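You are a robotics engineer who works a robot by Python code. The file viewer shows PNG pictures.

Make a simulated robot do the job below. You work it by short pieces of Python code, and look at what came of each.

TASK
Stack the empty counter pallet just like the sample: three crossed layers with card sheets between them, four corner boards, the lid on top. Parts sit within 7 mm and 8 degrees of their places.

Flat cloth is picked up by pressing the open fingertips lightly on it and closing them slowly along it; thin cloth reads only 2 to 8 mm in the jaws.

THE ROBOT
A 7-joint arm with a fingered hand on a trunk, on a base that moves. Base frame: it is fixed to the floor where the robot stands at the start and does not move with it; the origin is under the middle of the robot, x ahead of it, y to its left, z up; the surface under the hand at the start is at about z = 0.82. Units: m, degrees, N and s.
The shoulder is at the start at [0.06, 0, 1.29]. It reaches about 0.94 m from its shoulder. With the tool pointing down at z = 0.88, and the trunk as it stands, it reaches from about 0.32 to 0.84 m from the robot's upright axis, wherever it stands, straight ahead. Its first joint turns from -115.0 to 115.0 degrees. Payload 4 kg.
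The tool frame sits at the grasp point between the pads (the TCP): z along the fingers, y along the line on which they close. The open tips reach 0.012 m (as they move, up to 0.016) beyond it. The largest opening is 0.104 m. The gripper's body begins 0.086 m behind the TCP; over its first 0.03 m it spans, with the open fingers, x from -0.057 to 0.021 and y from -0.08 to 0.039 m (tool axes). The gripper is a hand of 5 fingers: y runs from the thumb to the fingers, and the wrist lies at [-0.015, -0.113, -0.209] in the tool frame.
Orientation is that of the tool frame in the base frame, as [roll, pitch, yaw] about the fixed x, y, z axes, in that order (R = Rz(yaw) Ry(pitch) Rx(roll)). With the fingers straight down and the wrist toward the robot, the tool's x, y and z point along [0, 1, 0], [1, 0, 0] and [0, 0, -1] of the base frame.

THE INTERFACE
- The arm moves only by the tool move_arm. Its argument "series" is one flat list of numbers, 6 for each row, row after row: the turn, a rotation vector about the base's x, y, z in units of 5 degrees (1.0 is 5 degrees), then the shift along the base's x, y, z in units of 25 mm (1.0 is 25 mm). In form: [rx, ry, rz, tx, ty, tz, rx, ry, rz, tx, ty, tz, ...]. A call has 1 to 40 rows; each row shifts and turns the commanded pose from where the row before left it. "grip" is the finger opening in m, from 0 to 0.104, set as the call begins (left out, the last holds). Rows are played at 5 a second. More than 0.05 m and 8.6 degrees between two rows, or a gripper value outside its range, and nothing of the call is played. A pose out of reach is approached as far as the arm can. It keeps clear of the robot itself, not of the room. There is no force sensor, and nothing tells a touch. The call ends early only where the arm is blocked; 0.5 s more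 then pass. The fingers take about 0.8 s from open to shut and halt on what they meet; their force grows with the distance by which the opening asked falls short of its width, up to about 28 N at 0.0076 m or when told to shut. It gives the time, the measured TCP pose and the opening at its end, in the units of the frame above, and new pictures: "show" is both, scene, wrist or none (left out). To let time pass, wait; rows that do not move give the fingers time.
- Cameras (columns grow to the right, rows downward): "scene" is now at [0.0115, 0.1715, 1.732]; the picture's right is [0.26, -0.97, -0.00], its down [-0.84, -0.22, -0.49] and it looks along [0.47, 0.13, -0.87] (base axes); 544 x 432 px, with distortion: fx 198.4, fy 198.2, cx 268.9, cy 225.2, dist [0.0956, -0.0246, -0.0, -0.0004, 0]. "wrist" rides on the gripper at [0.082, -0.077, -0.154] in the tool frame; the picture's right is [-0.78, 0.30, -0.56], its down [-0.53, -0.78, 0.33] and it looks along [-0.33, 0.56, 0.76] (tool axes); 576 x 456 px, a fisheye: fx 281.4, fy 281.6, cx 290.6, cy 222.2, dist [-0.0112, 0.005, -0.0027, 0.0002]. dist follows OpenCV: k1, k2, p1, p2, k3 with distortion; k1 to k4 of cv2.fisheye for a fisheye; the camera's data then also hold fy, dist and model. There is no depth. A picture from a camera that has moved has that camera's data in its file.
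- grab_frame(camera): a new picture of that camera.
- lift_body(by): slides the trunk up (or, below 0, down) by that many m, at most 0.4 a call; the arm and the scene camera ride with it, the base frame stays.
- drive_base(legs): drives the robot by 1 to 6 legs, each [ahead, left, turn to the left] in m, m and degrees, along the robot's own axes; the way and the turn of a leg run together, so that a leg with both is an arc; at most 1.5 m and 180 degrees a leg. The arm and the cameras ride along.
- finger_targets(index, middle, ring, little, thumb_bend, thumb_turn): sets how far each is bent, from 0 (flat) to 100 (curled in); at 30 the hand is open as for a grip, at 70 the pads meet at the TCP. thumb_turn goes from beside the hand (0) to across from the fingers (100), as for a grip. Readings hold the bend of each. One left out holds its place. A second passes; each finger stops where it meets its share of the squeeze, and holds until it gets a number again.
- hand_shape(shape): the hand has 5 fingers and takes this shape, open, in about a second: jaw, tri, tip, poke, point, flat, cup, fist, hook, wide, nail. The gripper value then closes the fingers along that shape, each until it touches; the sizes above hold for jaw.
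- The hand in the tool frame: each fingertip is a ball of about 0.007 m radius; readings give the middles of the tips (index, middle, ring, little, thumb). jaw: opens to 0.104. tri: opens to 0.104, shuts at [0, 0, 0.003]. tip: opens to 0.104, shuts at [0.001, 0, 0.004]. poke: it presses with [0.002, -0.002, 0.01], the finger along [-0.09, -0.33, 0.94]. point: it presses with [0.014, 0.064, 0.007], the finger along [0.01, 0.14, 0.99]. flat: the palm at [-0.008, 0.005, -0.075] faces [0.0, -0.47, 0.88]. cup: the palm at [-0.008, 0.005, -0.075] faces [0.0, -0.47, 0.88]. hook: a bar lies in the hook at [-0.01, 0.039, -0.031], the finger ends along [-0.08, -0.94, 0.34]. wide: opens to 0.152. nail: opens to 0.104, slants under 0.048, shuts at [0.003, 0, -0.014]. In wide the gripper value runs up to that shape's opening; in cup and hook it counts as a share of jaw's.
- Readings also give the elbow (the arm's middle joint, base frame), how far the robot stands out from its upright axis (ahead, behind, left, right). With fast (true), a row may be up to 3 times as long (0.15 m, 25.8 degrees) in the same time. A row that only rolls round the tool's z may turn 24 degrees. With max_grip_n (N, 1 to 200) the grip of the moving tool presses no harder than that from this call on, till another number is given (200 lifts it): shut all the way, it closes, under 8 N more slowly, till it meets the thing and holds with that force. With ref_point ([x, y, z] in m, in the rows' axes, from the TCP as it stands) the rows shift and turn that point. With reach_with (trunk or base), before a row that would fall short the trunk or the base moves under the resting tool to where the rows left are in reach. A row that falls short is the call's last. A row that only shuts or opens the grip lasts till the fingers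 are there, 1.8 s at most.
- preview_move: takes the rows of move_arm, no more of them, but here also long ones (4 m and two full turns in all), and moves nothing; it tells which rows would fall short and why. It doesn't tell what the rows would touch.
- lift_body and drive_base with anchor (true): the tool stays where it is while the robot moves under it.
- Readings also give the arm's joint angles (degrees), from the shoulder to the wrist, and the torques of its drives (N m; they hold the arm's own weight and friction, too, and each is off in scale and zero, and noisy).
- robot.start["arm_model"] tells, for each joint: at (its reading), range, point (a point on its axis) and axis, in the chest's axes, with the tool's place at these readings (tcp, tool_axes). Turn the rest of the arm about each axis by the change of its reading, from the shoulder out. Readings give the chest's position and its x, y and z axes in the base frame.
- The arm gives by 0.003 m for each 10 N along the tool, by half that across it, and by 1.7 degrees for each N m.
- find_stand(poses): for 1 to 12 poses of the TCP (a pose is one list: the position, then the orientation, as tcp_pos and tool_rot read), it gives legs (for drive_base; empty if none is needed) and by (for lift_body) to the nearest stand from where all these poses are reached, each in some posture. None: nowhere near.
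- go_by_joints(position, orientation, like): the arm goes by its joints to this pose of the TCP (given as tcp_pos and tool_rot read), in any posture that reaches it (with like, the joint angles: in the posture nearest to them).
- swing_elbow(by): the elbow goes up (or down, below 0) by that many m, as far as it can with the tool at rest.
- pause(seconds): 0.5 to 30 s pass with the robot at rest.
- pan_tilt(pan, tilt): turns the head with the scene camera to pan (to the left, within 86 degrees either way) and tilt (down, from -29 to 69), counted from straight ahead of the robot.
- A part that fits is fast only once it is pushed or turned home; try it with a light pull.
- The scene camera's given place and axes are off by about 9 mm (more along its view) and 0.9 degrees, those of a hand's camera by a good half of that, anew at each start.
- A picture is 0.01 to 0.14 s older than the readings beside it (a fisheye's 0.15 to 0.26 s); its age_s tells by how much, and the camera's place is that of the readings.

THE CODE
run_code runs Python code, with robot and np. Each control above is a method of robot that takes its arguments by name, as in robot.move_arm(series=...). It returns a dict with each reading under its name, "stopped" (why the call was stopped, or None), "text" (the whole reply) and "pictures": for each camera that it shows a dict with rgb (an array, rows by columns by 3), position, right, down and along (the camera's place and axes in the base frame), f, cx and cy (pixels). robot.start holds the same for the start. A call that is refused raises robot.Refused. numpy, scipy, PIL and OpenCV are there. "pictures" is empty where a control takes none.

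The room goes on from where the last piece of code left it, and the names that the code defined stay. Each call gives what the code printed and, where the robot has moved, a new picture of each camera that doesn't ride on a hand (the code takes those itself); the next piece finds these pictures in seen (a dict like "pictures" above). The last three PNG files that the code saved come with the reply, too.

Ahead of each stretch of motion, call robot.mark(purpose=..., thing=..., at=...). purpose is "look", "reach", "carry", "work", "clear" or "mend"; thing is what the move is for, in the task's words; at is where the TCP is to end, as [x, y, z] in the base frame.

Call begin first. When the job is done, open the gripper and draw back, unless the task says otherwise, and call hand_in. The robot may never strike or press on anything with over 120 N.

Request:
begin()

```text
The code runs in /workdir/runs/start0.
t: 0.0
tcp_pos: [0.4395, -0.1714, 1.0984]
tool_rot: [-179.8, 0.0, 90.1]
gripper_width: 0.1038
shape: jaw
bend: [30.0, 30.0, 30.0, 30.0, 30.0, 97.0]
fingertips: [[0.0052, 0.0582, 0.0029], [-0.0112, 0.0594, 0.0037], [-0.0276, 0.0595, 0.0002], [-0.0429, 0.0575, -0.0192], [0.0, -0.0593, 0.0016]]
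joint angles: [17.5, 25.6, -20.0, 124.9, -85.0, -27.9, 59.5]
joint torques: [-0.24, -15.67, -0.31, -3.36, 0.46, -0.61, -0.06]
elbow: [0.2022, -0.0452, 1.6044]
trunk travel left (down, up): [-0.87, 0.12]
robot x, y, heading: [0.0022, 0.0, -0.1]
stands out: [0.515, 0.276, 0.276, 0.276]
chest position: [0.002, 0.0001, 1.2901]
chest axes: [[1.0, 0.0, -0.0011], [0.0, 1.0, -0.0001], [0.0011, 0.0001, 1.0]]
head pan, tilt: [14.9, 60.8]
at 0 s; pictures: scene
```

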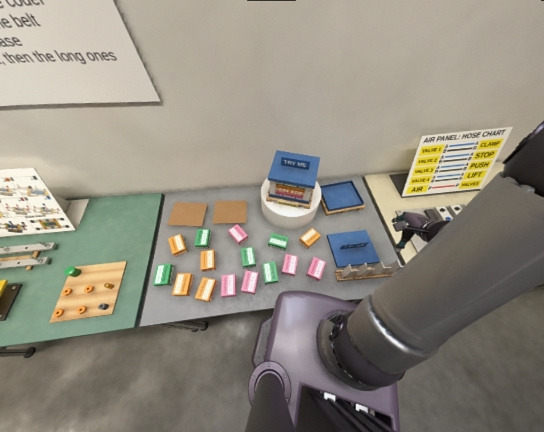

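```python
import cv2, numpy as np
from PIL import Image
print(robot.start.keys())
print(robot.start['arm_model'])
p=robot.start['pictures']['scene']
print({k:v for k,v in p.items() if k!='rgb'})
def save(img,name,box=None,s=1):
    im=Image.fromarray(img)
    if box: im=im.crop(box)
    im=im.resize((int(im.width*s),int(im.height*s)),Image.BICUBIC)
    im.save(name)
save(p['rgb'],'a.png',(130,130,420,330),5)
w=robot.grab_frame(camera='wrist')
print(w.keys()); print(w['text'])
save(w['pictures']['wrist']['rgb'],'b.png',None,2)
```

```text
dict_keys(['stopped', 'text', 't', 'tcp_pos', 'tool_rot', 'gripper_width', 'shape', 'bend', 'fingertips', 'joint angles', 'joint torques', 'elbow', 'trunk travel left (down, up)', 'robot x, y, heading', 'stands out', 'chest position', 'chest axes', 'head pan, tilt', 'pictures', 'arm_model'])
{'at': [17.48, 25.64, -20.04, 124.86, -84.95, -27.87, 59.48], 'range': [[-112.0, 112.0], [-18.0, 155.0], [-147.0, 147.0], [2.0, 152.0], [-164.0, 164.0], [-115.0, 115.0], [-172.0, 172.0]], 'point': [[0.0587, -0.0001, -0.0998], [0.0586, -0.0001, 0.0002], [0.1018, -0.0138, 0.0949], [0.2027, -0.0457, 0.3159], [0.2412, -0.0908, 0.2208], [0.3229, -0.1866, 0.0189], [0.3651, -0.1866, -0.037]], 'axis': [[0.0011, 0.0001, -1.0], [0.3003, 0.9538, 0.0004], [0.4118, -0.1301, 0.902], [0.577, 0.8033, -0.1476], [0.3435, -0.4026, -0.8485], [-0.6874, 0.5079, -0.5192], [0.6028, 0.0001, -0.7979]], 'slides': [False, False, False, False, False, False, False], 'tcp': [0.4367, -0.1715, -0.1902], 'tool_axes': [[0.0, 1.0, 0.0001], [1.0, 0.0, 0.0012], [0.0012, 0.0001, -1.0]]}
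{'position': array([0.0115, 0.1715, 1.732 ]), 'right': array([ 2.572e-01, -9.664e-01, -2.000e-04]), 'down': array([-0.8442, -0.2246, -0.4867]), 'along': array([ 0.4703,  0.1253, -0.8735]), 'f': 198.4, 'cx': 268.9, 'cy': 225.2, 'fy': 198.2, 'dist': array([ 0.0956, -0.0246, -0.    , -0.0004,  0.    ]), 'model': 'radial', 'age_s': 0.053}
dict_keys(['stopped', 'text', 'taken', 'pictures'])
taken
at 0 s; pictures: a.png, b.png
```

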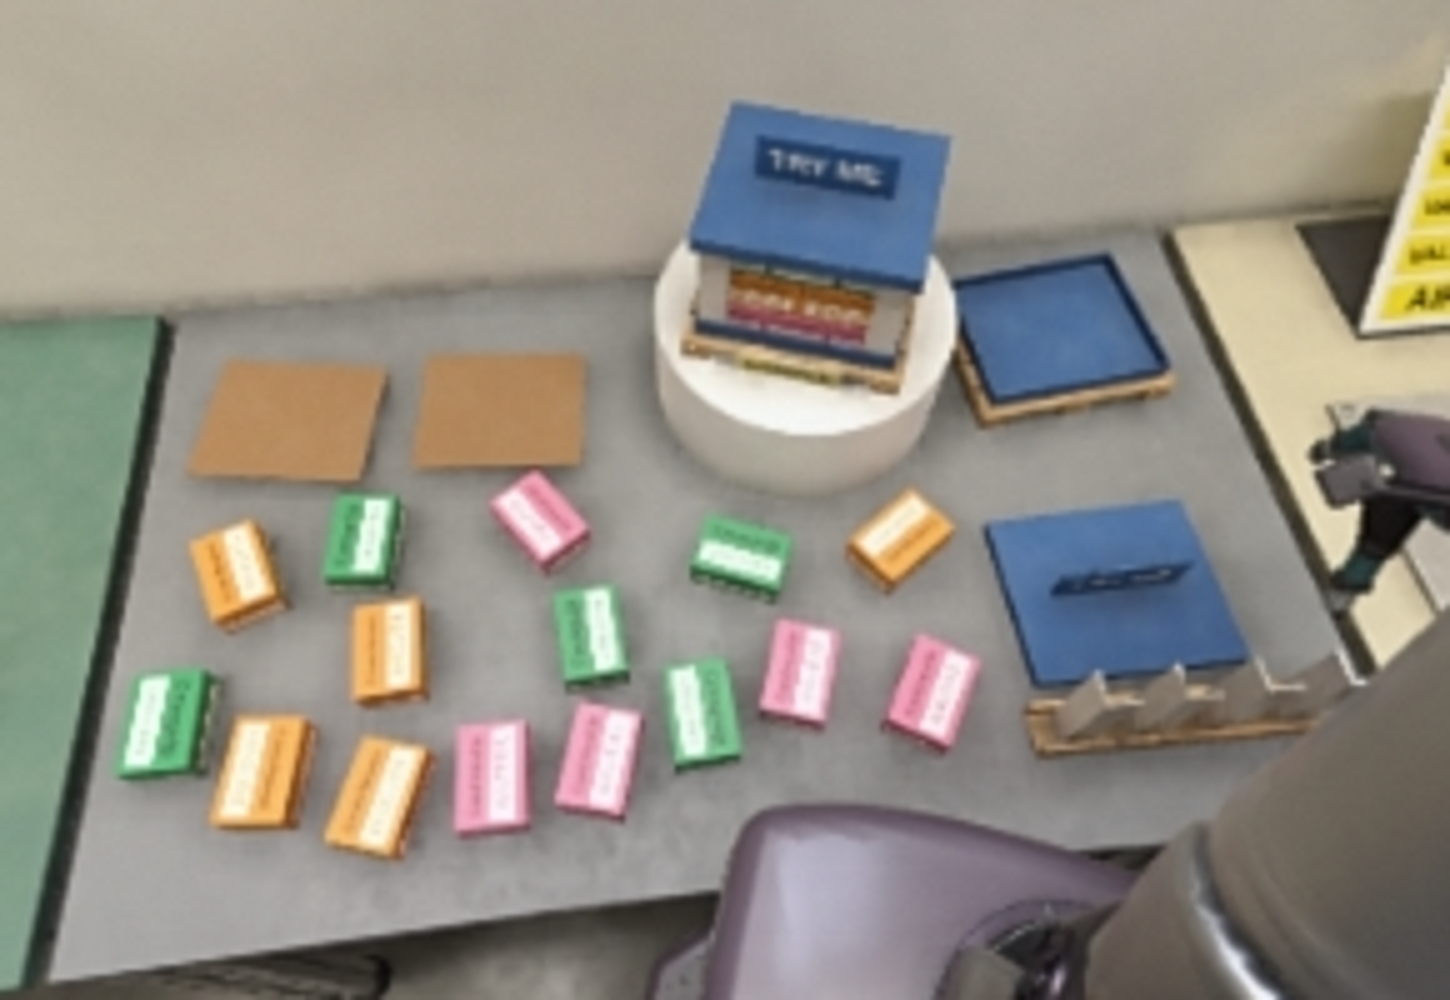

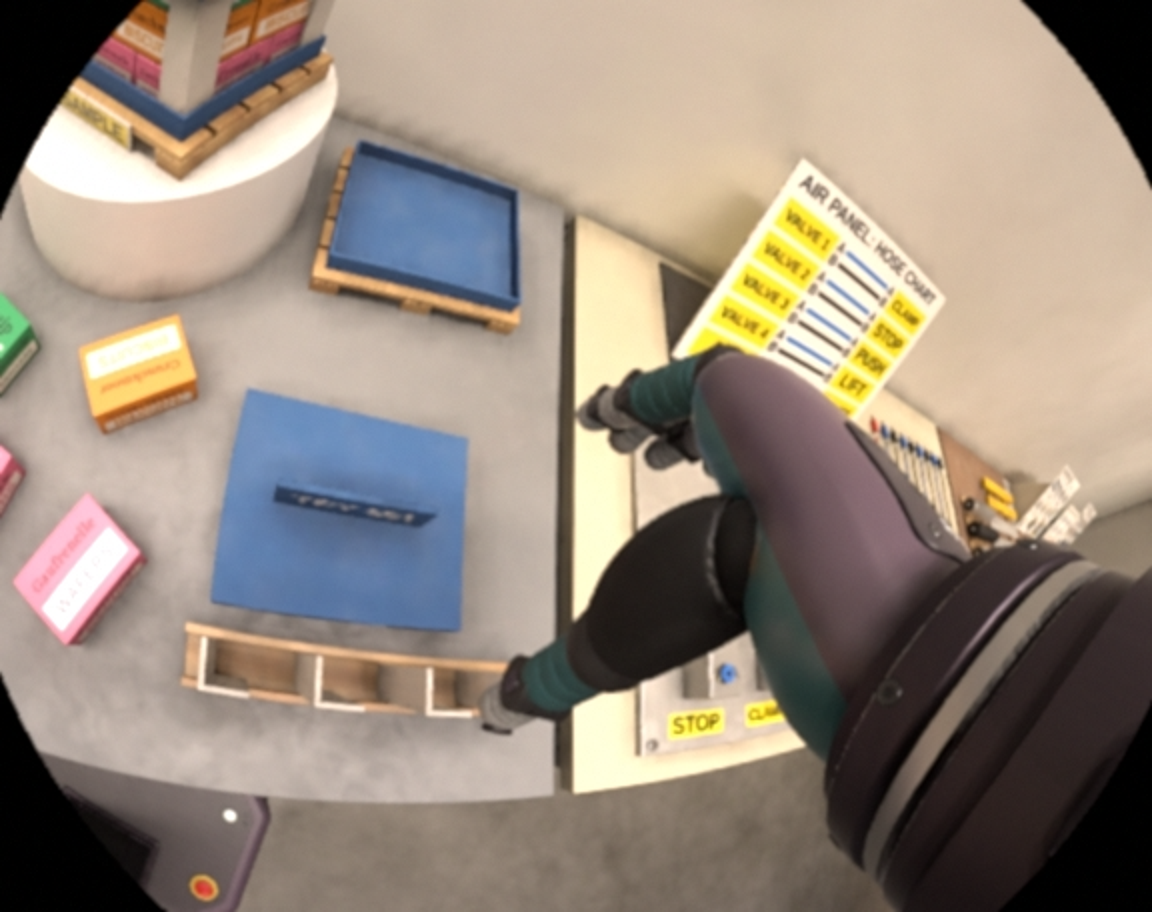

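```python
lib = r'''
import cv2, numpy as np, pickle
from PIL import Image, ImageDraw
from scipy.spatial.transform import Rotation as Rot
from scipy.optimize import least_squares
def save(img,name,box=None,s=1):
    im=Image.fromarray(img)
    if box: im=im.crop(box)
    im=im.resize((int(im.width*s),int(im.height*s)),Image.BICUBIC)
    im.save(name)
def camR(p): return np.array([p['right'],p['down'],p['along']],float)
def proj(p,X):
    X=np.asarray(X,float); sh=X.shape[:-1]; X=X.reshape(-1,3)
    c=(X-np.asarray(p['position']))@camR(p).T
    d=p['dist']
    if p['model']=='radial':
        z=np.where(c[:,2]>1e-3,c[:,2],1e-3)
        x=c[:,0]/z;y=c[:,1]/z;r2=x*x+y*y
        k=1+d[0]*r2+d[1]*r2*r2+d[4]*r2**3
        xd=x*k+2*d[2]*x*y+d[3]*(r2+2*x*x); yd=y*k+d[2]*(r2+2*y*y)+2*d[3]*x*y
        xd=np.where(r2>4,1e3,xd)
    else:
        r=np.hypot(c[:,0],c[:,1])+1e-12; th=np.arctan2(r,c[:,2])
        td=th*(1+d[0]*th**2+d[1]*th**4+d[2]*th**6+d[3]*th**8)
        xd=c[:,0]/r*td; yd=c[:,1]/r*td
    return np.stack([xd*p['f']+p['cx'],yd*p['fy']+p['cy']],-1).reshape(sh+(2,))
def ray(p,uv):
    uv=np.asarray(uv,float); sh=uv.shape[:-1]; uv=uv.reshape(-1,2)
    xd=(uv[:,0]-p['cx'])/p['f']; yd=(uv[:,1]-p['cy'])/p['fy']; d=p['dist']
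    if p['model']=='radial':
        x=xd.copy();y=yd.copy()
        for i in range(30):
            r2=x*x+y*y;k=1+d[0]*r2+d[1]*r2*r2+d[4]*r2**3
            x=(xd-2*d[2]*x*y-d[3]*(r2+2*x*x))/k; y=(yd-d[2]*(r2+2*y*y)-2*d[3]*x*y)/k
        c=np.stack([x,y,np.ones_like(x)],-1)
    else:
        td=np.hypot(xd,yd)+1e-12; th=td.copy()
        for i in range(20): th=td/(1+d[0]*th**2+d[1]*th**4+d[2]*th**6+d[3]*th**8)
        c=np.stack([xd/td*np.sin(th),yd/td*np.sin(th),np.cos(th)],-1)
    r=c@camR(p); r/=np.linalg.norm(r,axis=1,keepdims=True)
    return r.reshape(sh+(3,))
def onz(p,uv,z):
    r=ray(p,uv); o=np.asarray(p['position'])
    return o+r*((z-o[2])/r[...,2])[...,None]
def tri(obs):
    A=np.zeros((3,3));b=np.zeros(3)
    for p,uv in obs:
        r=ray(p,uv);M=np.eye(3)-np.outer(r,r);A+=M;b+=M@p['position']
    X=np.linalg.solve(A,b)
    return X,[np.round(proj(p,X)-uv,1) for p,uv in obs]
def remap(p,X):
    uv=proj(p,X).astype(np.float32)
    return cv2.remap(p['rgb'],uv[...,0],uv[...,1],cv2.INTER_CUBIC)
def top(p,z,xr,yr,res=0.0005,grid=0.05,name=None):
    xs=np.arange(xr[1],xr[0],-res); ys=np.arange(yr[1],yr[0],-res)
    Y,X=np.meshgrid(ys,xs); img=remap(p,np.stack([X,Y,np.full_like(X,z)],-1))
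    im=Image.fromarray(img)
    if grid:
        d=ImageDraw.Draw(im,'RGBA')
        for x in np.arange(np.ceil(xr[0]/grid)*grid,xr[1]+1e-9,grid):
            v=(xr[1]-x)/res; d.line([(0,v),(im.width,v)],fill=(255,0,0,70)); d.text((2,v),'%.3f'%x,fill=(255,255,0,255))
        for y in np.arange(np.ceil(yr[0]/grid)*grid,yr[1]+1e-9,grid):
            u=(yr[1]-y)/res; d.line([(u,0),(u,im.height)],fill=(255,0,0,70)); d.text((u+2,2),'%.3f'%y,fill=(255,255,0,255))
    if name: im.save(name)
    return np.array(im)
def look(p,X,fov=40,n=900,up=(0,0,1),name=None):
    # virtual pinhole camera, upright, aimed at X
    o=np.asarray(p['position']); a=np.asarray(X)-o; a/=np.linalg.norm(a)
    r=np.cross(a,up); r/=np.linalg.norm(r); d=np.cross(a,r)
    f=n/2/np.tan(np.radians(fov/2))
    u,v=np.meshgrid(np.arange(n)-n/2,np.arange(n)-n/2)
    D=u[...,None]*r+v[...,None]*d+f*a
    img=remap(p,o+D/f)
    q=dict(rgb=img,position=o,right=r,down=d,along=a,f=f,fy=f,cx=n/2,cy=n/2,dist=np.zeros(5),model='radial')
    if name: Image.fromarray(img).save(name)
    return q
def Rof(rpy): return Rot.from_euler('xyz',rpy,degrees=True).as_matrix()
def rpy(R): return Rot.from_matrix(R).as_euler('xyz',degrees=True)
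'''
open('lib.py','w').write(lib); exec(lib)
np.set_printoptions(precision=4,suppress=True,linewidth=160)
S0=robot.start['pictures']['scene']; W0=w['pictures']['wrist']
print({k:v for k,v in W0.items() if k!='rgb'})
top(S0,0.82,(0.25,0.85),(-0.3,0.75),res=0.0007,name='a.png')
top(W0,0.82,(0.25,0.85),(-0.3,0.3),res=0.0006,name='b.png')
look(S0,onz(S0,[292,185],0.95),fov=30,name='c.png');
```

```text
{'position': array([ 0.3617, -0.0902,  1.253 ]), 'right': array([ 0.2976, -0.7754,  0.5569]), 'down': array([-0.7762, -0.5362, -0.3317]), 'along': array([ 0.5558, -0.3336, -0.7614]), 'f': 281.4, 'cx': 290.6, 'cy': 222.2, 'fy': 281.6, 'dist': array([-0.0112,  0.005 , -0.0027,  0.0002]), 'model': 'fisheye', 'age_s': 0.18}
at 0 s; pictures: a.png, b.png, c.png
```

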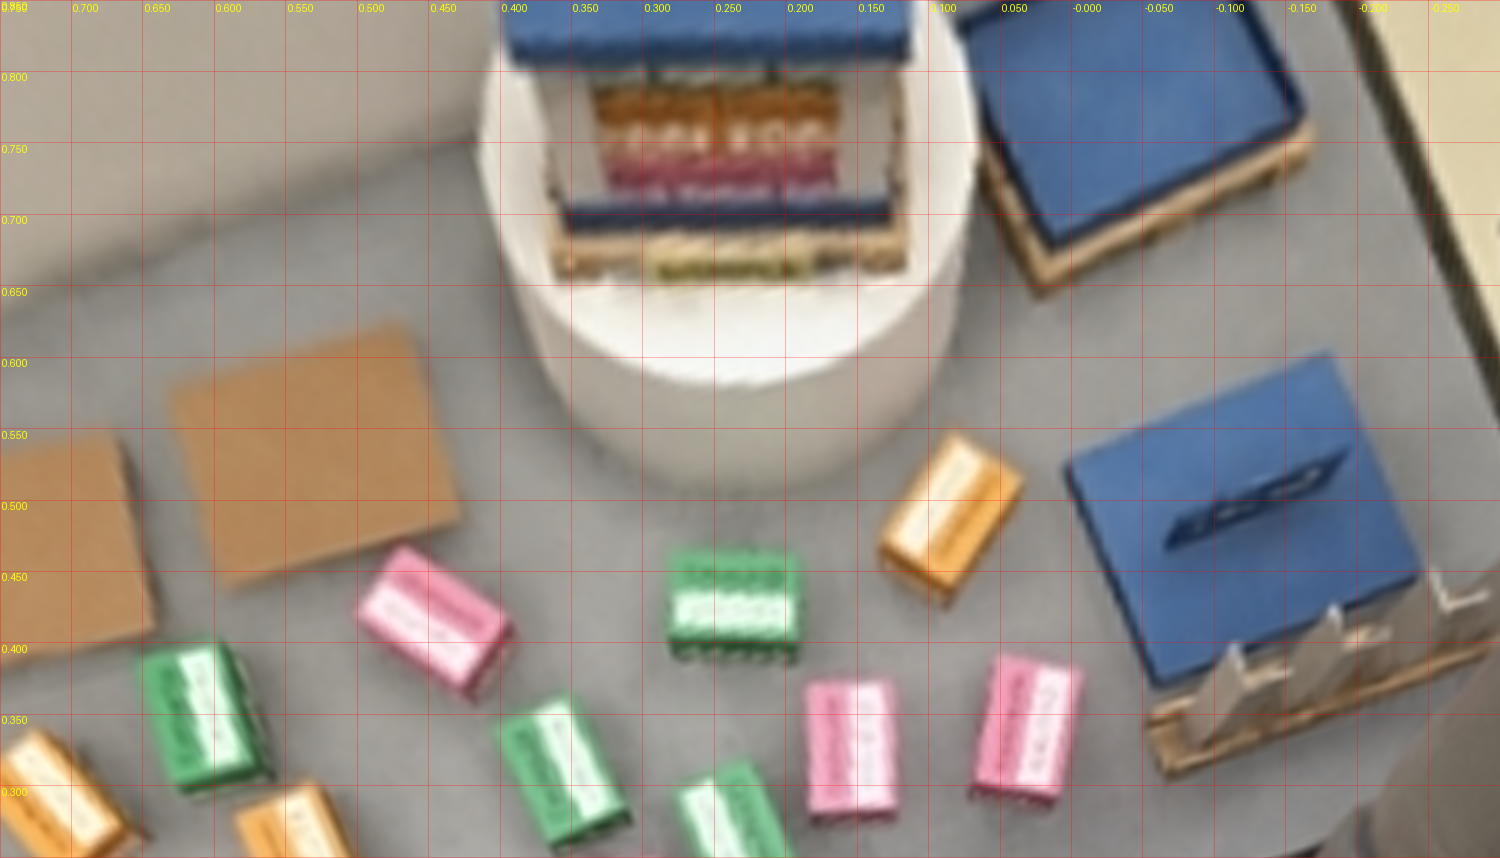

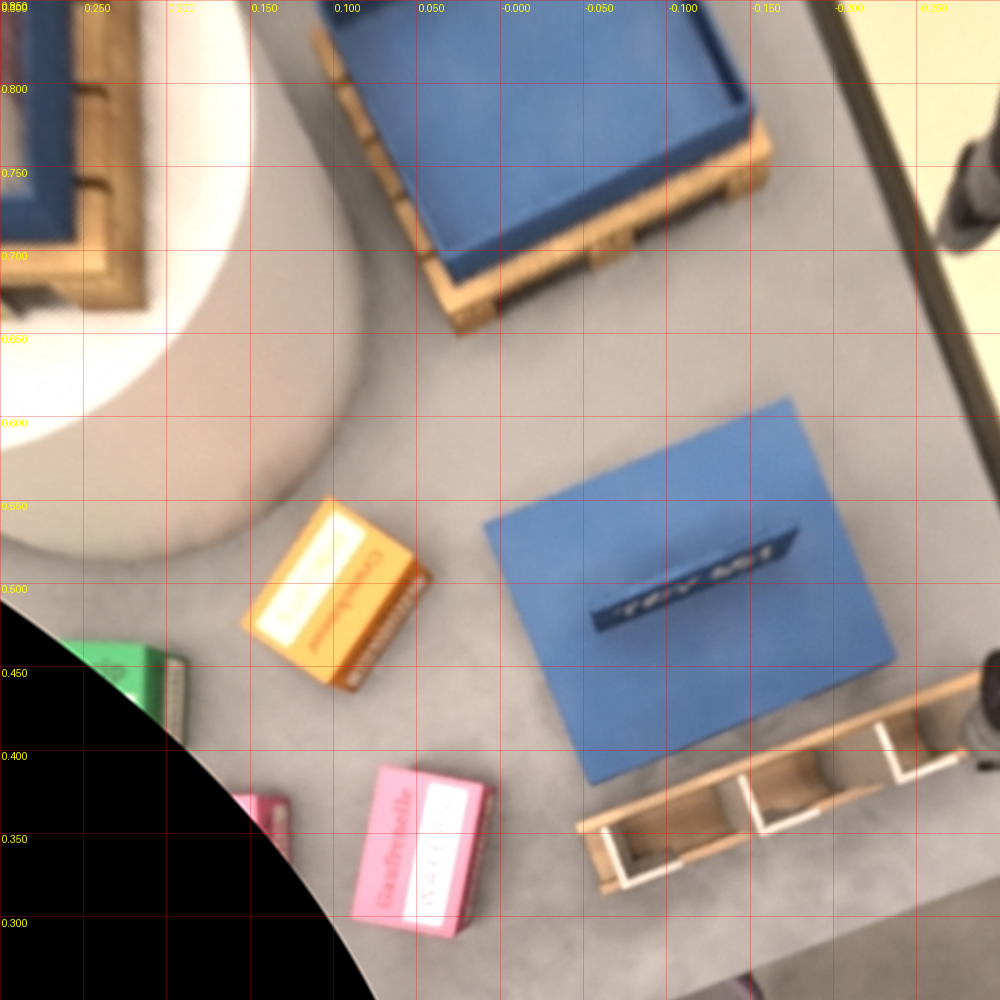

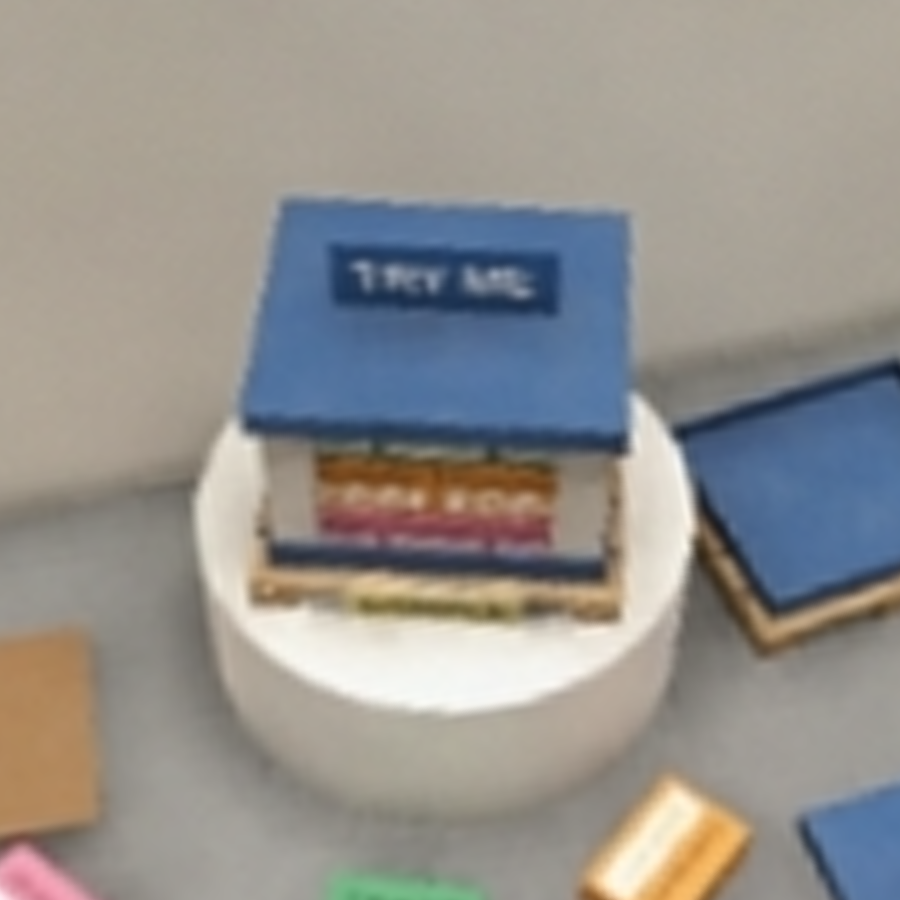

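```python
top(S0,0.82,(-0.2,0.95),(-0.45,1.05),res=0.001,grid=0.1,name='a.png')
q1=look(W0,[0.58,0.16,0.97],fov=40,name='b.png')
q2=look(W0,[0.70,-0.03,0.85],fov=35,name='c.png')
```

```text
at 0 s; pictures: a.png, b.png, c.png
```

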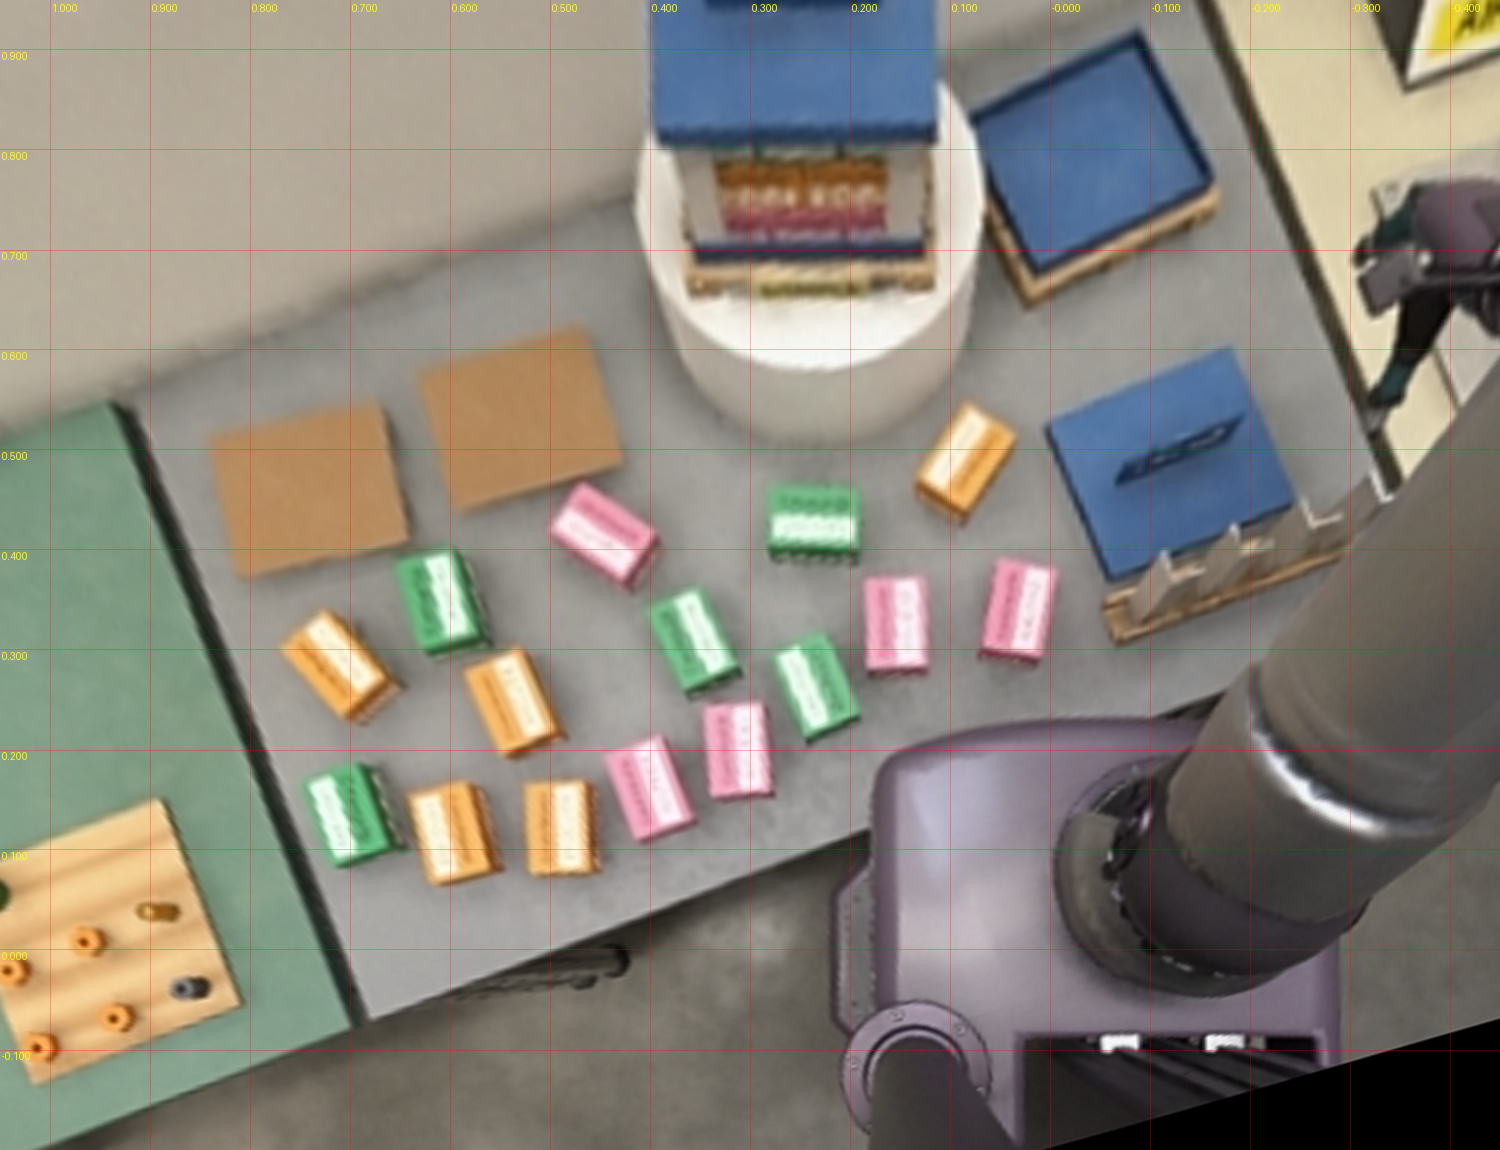

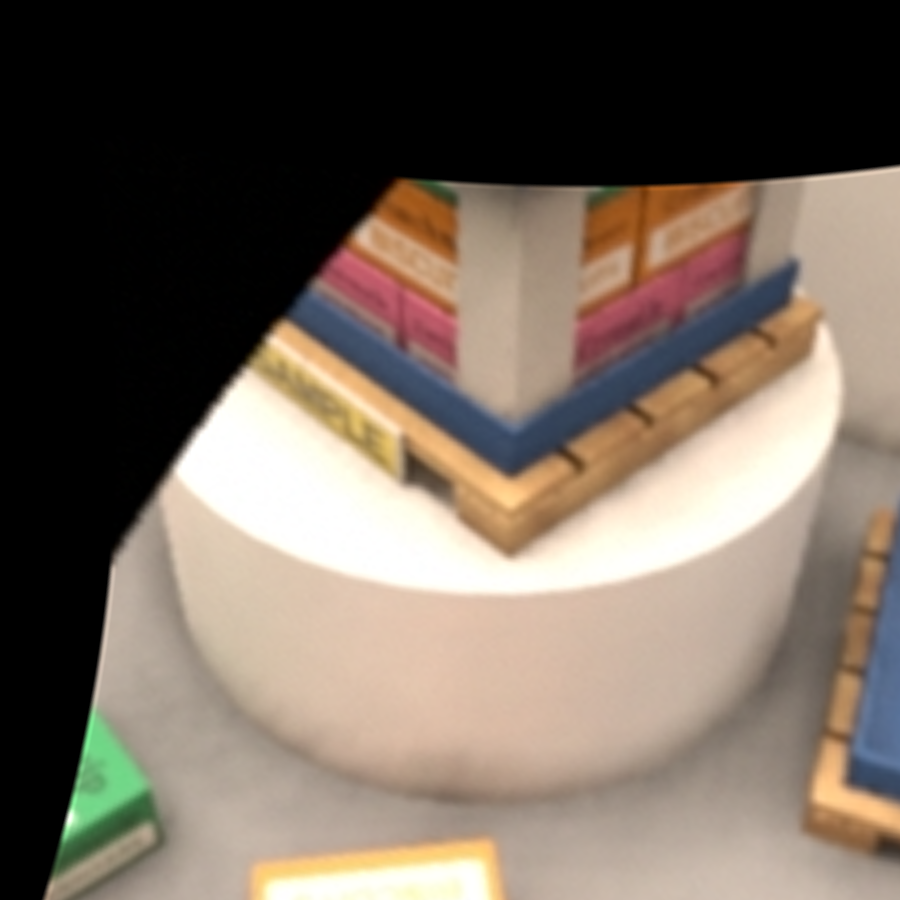

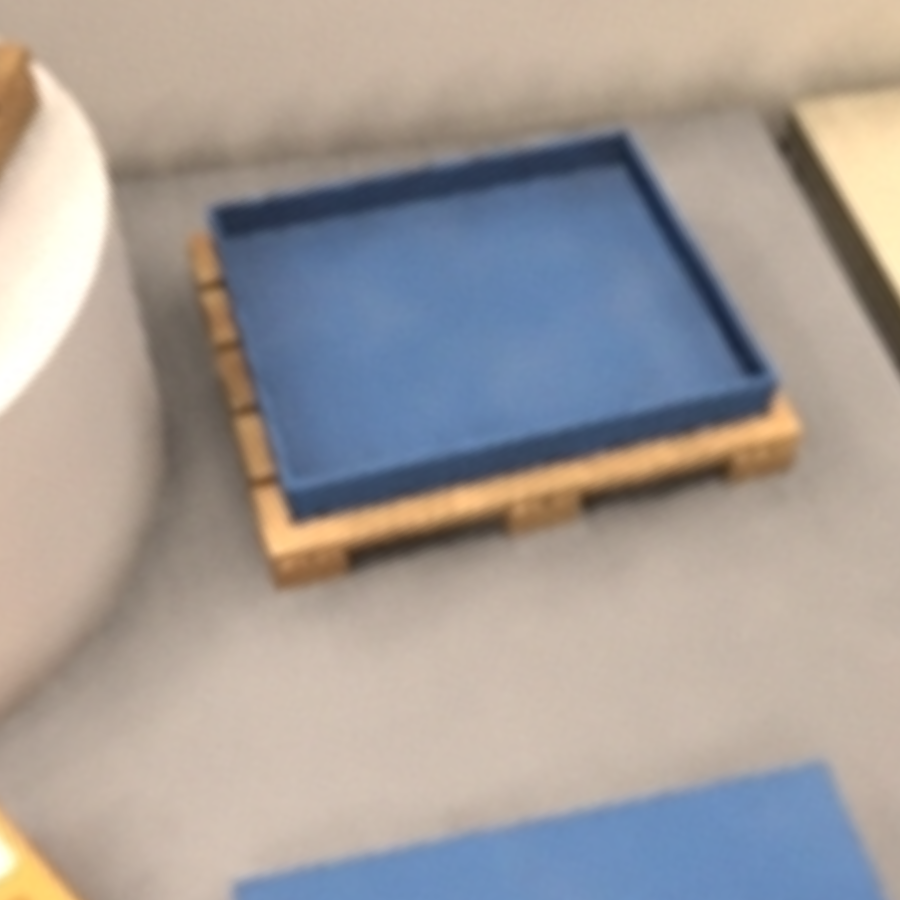

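```python
def avg(cam,n=6):
    ps=[robot.grab_frame(camera=cam)['pictures'][cam] for i in range(n)]
    p=dict(ps[-1]); p['rgb']=np.clip(np.mean([q['rgb'].astype(float) for q in ps],0)+.5,0,255).astype(np.uint8)
    return p
S0=avg('scene'); W0=avg('wrist')
print(S0['position'],W0['position'])
def crop(p,box,s,name=None,step=10,marks=None):
    x0,y0,x1,y1=box
    u,v=np.meshgrid(x0+np.arange((x1-x0)*s)/s,y0+np.arange((y1-y0)*s)/s)
    im=Image.fromarray(cv2.remap(p['rgb'],u.astype(np.float32),v.astype(np.float32),cv2.INTER_CUBIC))
    d=ImageDraw.Draw(im,'RGBA')
    if step:
        for x in range(-(-x0//step)*step,x1,step):
            d.line([((x-x0)*s,0),((x-x0)*s,8)],fill=(255,0,0,255)); d.text(((x-x0)*s+2,8),str(x),fill=(255,0,0,255))
        for y in range(-(-y0//step)*step,y1,step):
            d.line([(0,(y-y0)*s),(8,(y-y0)*s)],fill=(255,0,0,255)); d.text((10,(y-y0)*s),str(y),fill=(255,0,0,255))
    if marks is not None:
        for poly in marks:
            uv=(proj(p,np.asarray(poly))-[x0,y0])*s
            if len(uv)==1: d.ellipse([uv[0,0]-3,uv[0,1]-3,uv[0,0]+3,uv[0,1]+3],outline=(255,0,0,255))
            else: d.line([tuple(a) for a in uv],fill=(255,0,0,200))
    if name: im.save(name)
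    return np.array(im)
crop(S0,(290,170,410,290),10,'a.png');
crop(W0,(140,60,280,180),10,'b.png');
crop(W0,(0,150,280,380),5,'c.png');
```

```text
[0.0115 0.1715 1.732 ] [ 0.3617 -0.0902  1.253 ]
at 0 s; pictures: a.png, b.png, c.png
```

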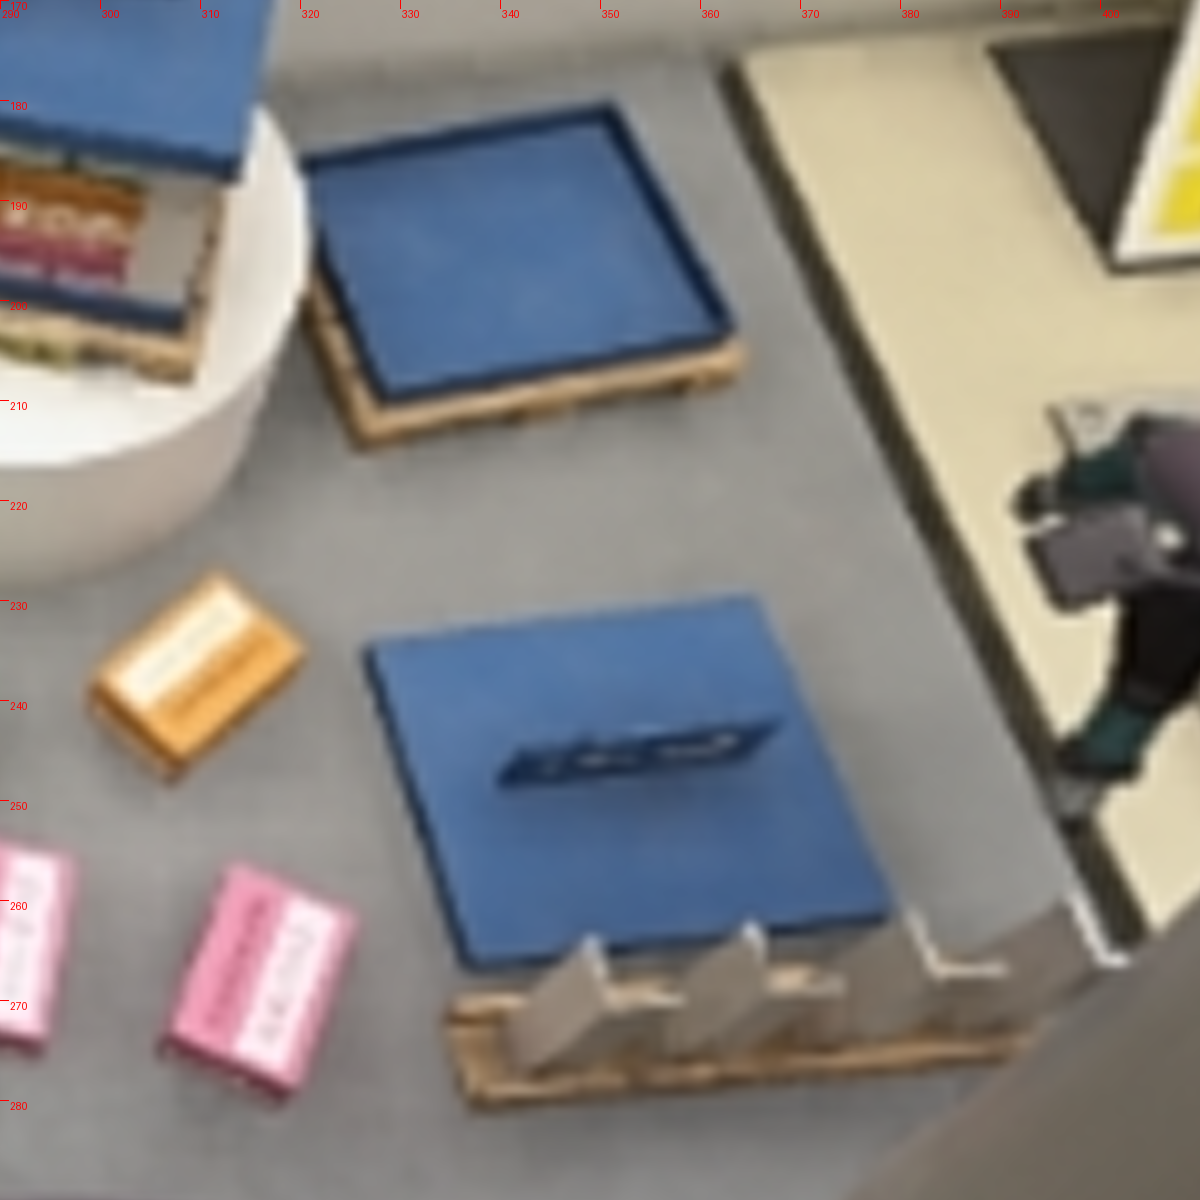

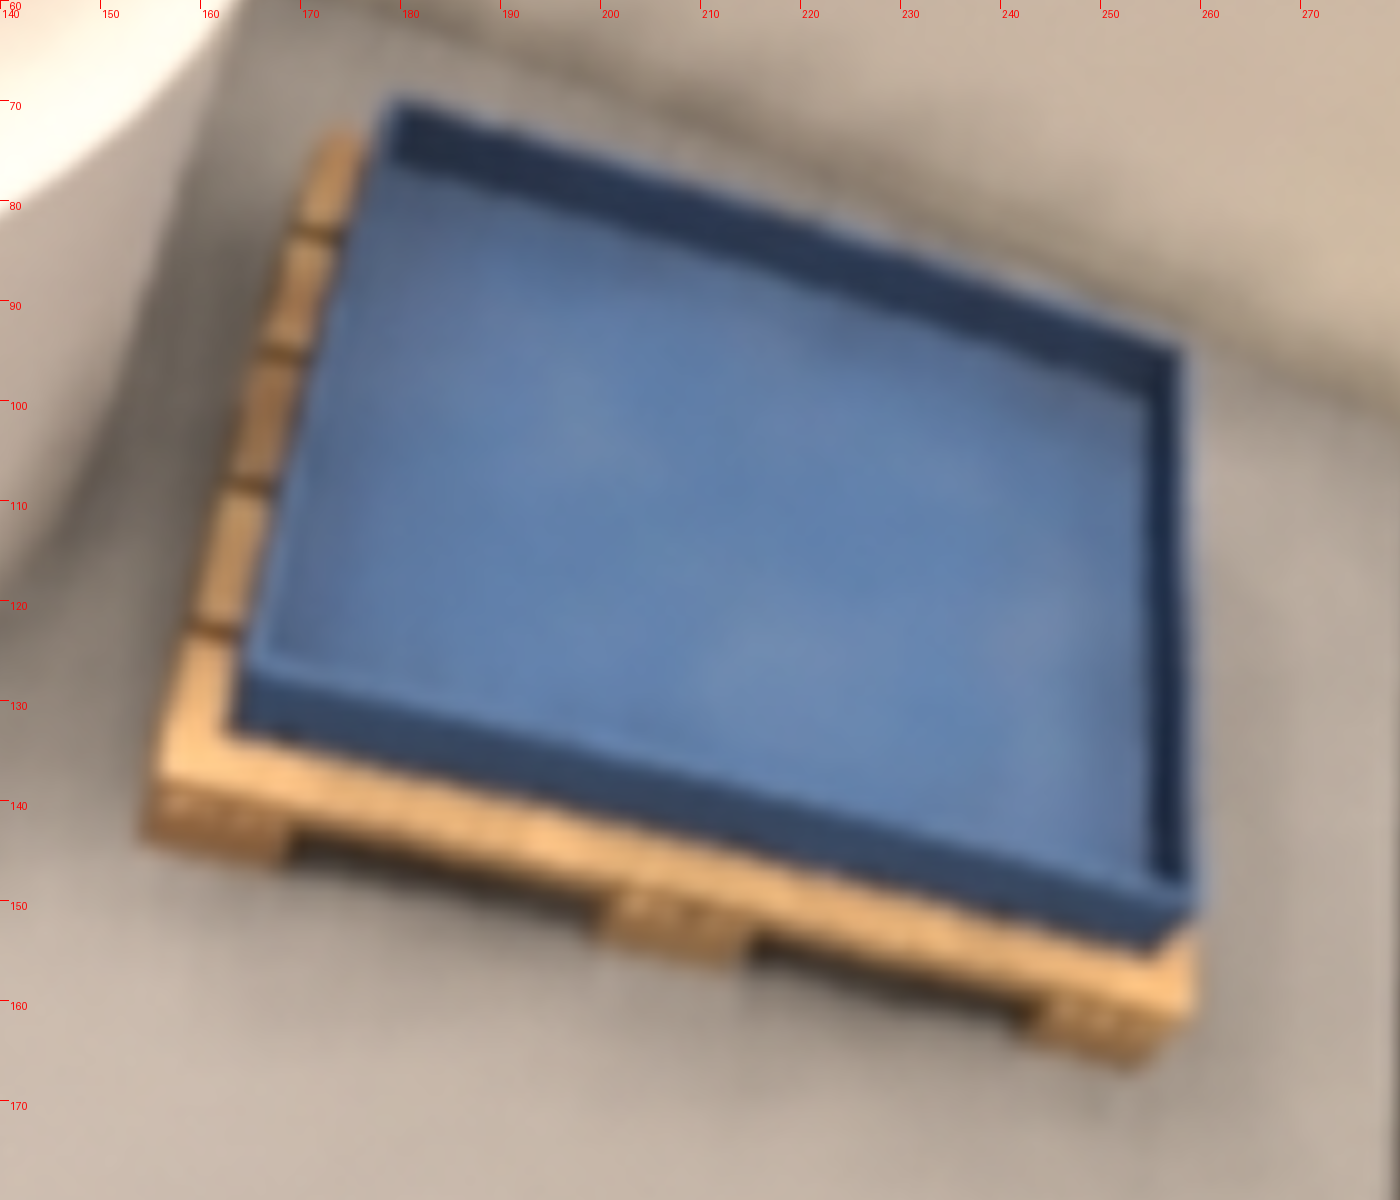

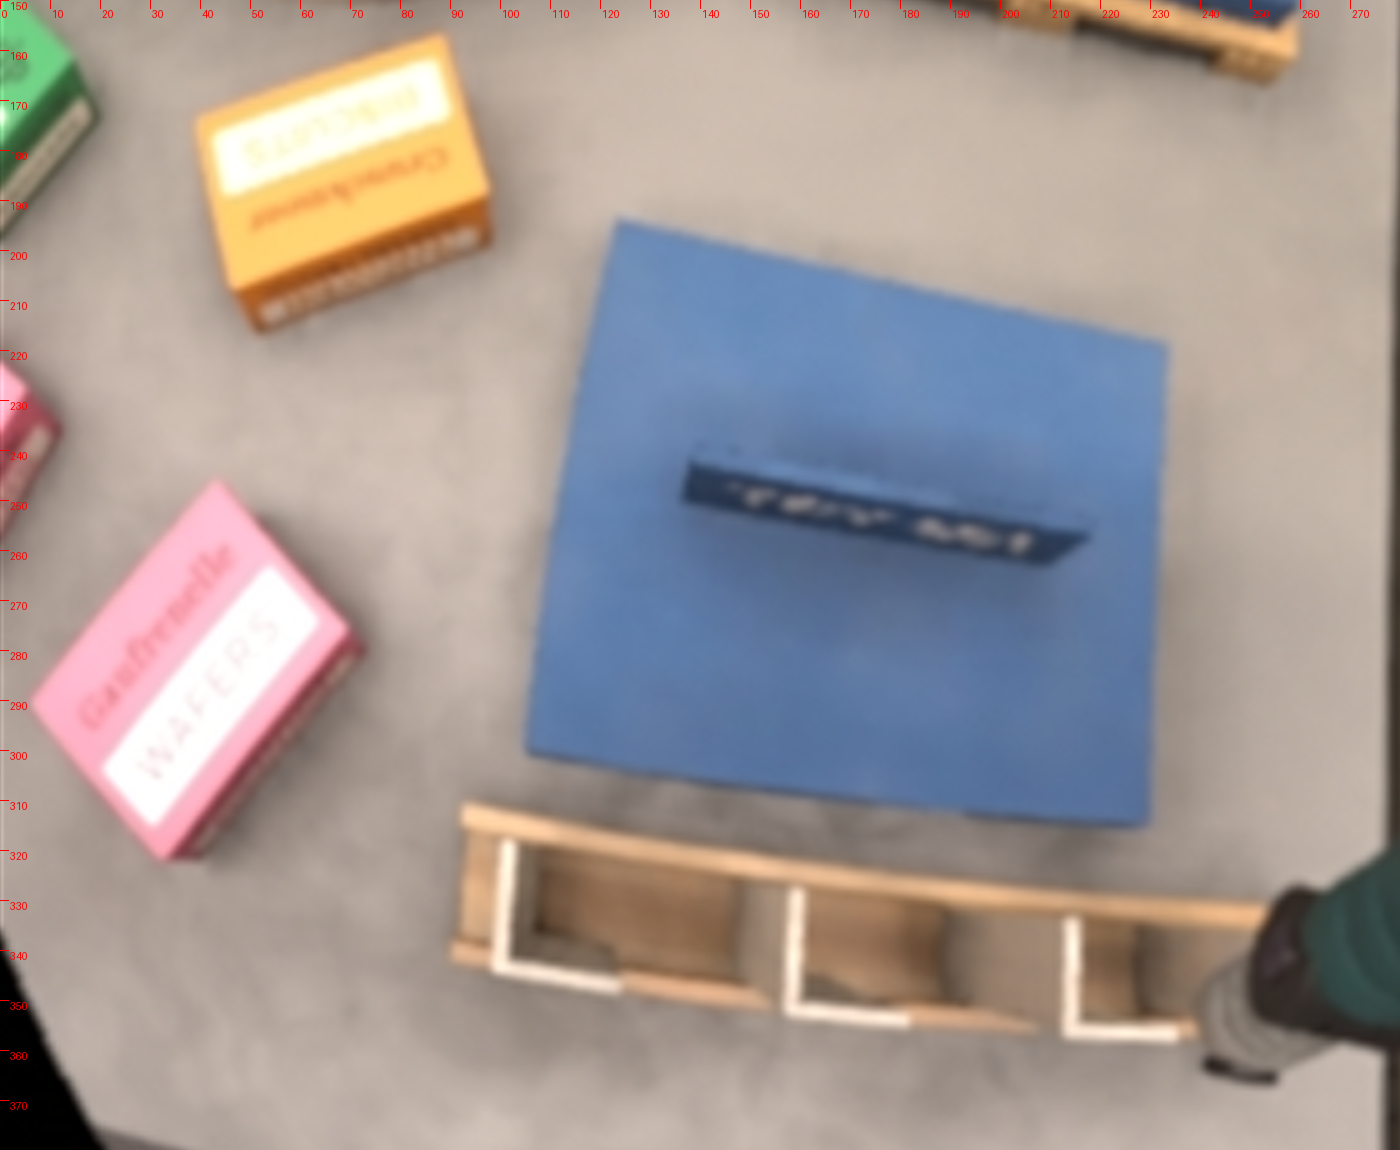

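```python
pts={
'rimFL':((328.6,208.3),(164.3,127.5)),'rimFR':((363.8,202.8),(260,151.5)),'rimBR':((351.3,180),(259.5,93.7)),
'palFLb':((326,215.3),(153.5,144.3)),
'lidBL':((327,234.5),(123.4,193.2)),'lidBR':((365.5,229.6),(233.8,218.6)),'lidFL':((337.2,265.8),(105,299.5)),'lidFR':((379.3,260.8),(230,314.3)),
'hTL':((342,244.6),(138,242)),'hTR':((368.4,241.7),(218.5,257)),'hBL':((339.7,248.6),(136.3,250)),
'o_a':((311.8,227),(88.7,156.4)),'o_b':((320.8,235),(98,188)),'o_c':((307.6,246.3),(46.2,207.5)),'o_d':((298.9,238.3),(39,173.5)),
'p_a':((313.3,256),(43.3,245.4)),'p_b':((325.8,261.3),(70.3,276)),'p_c':((319.3,278.6),(33,321.6)),'p_d':((307,273.2),(5.6,290.5)),
'cb1':((350.7,269.5),(100,343.3)),'cb2':((366.7,268.3),(158.3,352)),'cb3':((383.3,267),(214,356)),'cb1b':((349,263.6),(101.8,318)),'cb1r':((358.4,269.8),(124,347.3)),
}
T={}
for k,(a,b) in pts.items():
    X,e=tri([(S0,np.array(a)),(W0,np.array(b))]);T[k]=X;print(k,X,e)
D=lambda a,b:np.linalg.norm(T[a]-T[b])
for a,b in [('rimFL','rimFR'),('rimFR','rimBR'),('lidBL','lidBR'),('lidBL','lidFL'),('o_a','o_b'),('o_b','o_c'),('p_a','p_b'),('p_b','p_c'),('cb1','cb2'),('cb1','cb1b'),('cb1','cb1r'),('hTL','hTR')]: print(a,b,round(D(a,b),4))
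crop(S0,(150,185,260,260),12,'a.png');
crop(S0,(255,140,330,235),12,'b.png');
```

```text
rimFL [0.659  0.0208 0.8617] [array([ 0.1, -0.2]), array([-0.3,  0.4])]
rimFR [ 0.7247 -0.1444  0.8801] [array([ 0.3, -0.3]), array([-0.8,  0.4])]
rimBR [ 0.8691 -0.0748  0.8772] [array([ 0.5, -0.4]), array([-1.3,  0.4])]
palFLb [0.6379 0.0229 0.8283] [array([ 0.1, -0.5]), array([-0.8,  1.4])]
lidBL [0.5259 0.0062 0.8315] [array([-0.1, -1.1]), array([-0.9,  3.6])]
lidBR [ 0.5933 -0.1699  0.8449] [array([-0.1, -0.9]), array([-0.7,  2.6])]
lidFL [ 0.3765 -0.0573  0.8238] [array([-0.6, -0.8]), array([0.9, 3.1])]
lidFR [ 0.458 -0.246  0.808] [array([-0.9, -0.4]), array([1.7, 1.7])]
hTL [ 0.4666 -0.0597  0.8686] [array([-0.2, -0.6]), array([0.1, 2.2])]
hTR [ 0.5092 -0.1708  0.8758] [array([-0.5, -0.7]), array([0.5, 2.4])]
hBL [ 0.4651 -0.0613  0.8272] [array([-0.4, -0.8]), array([0.2, 2.8])]
o_a [0.5344 0.0873 0.8532] [array([ 0. , -0.8]), array([-0.9,  2.3])]
o_b [0.5011 0.0388 0.8544] [array([-0.1, -0.9]), array([-0.7,  3. ])]
o_c [0.4309 0.0911 0.8437] [array([-0.3, -1.2]), array([-0.5,  4. ])]
o_d [0.463  0.139  0.8442] [array([-0.1, -1.3]), array([-1.1,  4.3])]
p_a [0.3856 0.0583 0.8487] [array([-0.4, -1. ]), array([0.1, 3.5])]
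p_b [ 0.3749 -0.0001  0.8479] [array([-0.5, -0.9]), array([0.5, 3.4])]
p_c [0.2896 0.0181 0.8437] [array([-0.7, -1. ]), array([1.1, 3.5])]
p_d [0.2989 0.0745 0.8473] [array([-0.6, -1.2]), array([0.7, 4.3])]
cb1 [ 0.3289 -0.0817  0.9368] [array([-0.6, -0.6]), array([1.4, 2.6])]
cb2 [ 0.352  -0.1427  0.933 ] [array([-0.7, -0.5]), array([1.7, 2.2])]
cb3 [ 0.3763 -0.2057  0.9291] [array([-1. , -0.4]), array([2.4, 1.9])]
cb1b [ 0.3529 -0.0728  0.9373] [array([-0.8, -0.9]), array([1.6, 4. ])]
cb1r [ 0.3371 -0.1085  0.9365] [array([-1.2, -1. ]), array([2.7, 4.6])]
rimFL rimFR 0.1787
rimFR rimBR 0.1603
lidBL lidBR 0.189
lidBL lidFL 0.1625
o_a o_b 0.0588
o_b o_c 0.0882
p_a p_b 0.0593
p_b p_c 0.0874
cb1 cb2 0.0654
cb1 cb1b 0.0256
cb1 cb1r 0.0281
hTL hTR 0.1192
at 0 s; pictures: a.png, b.png
```

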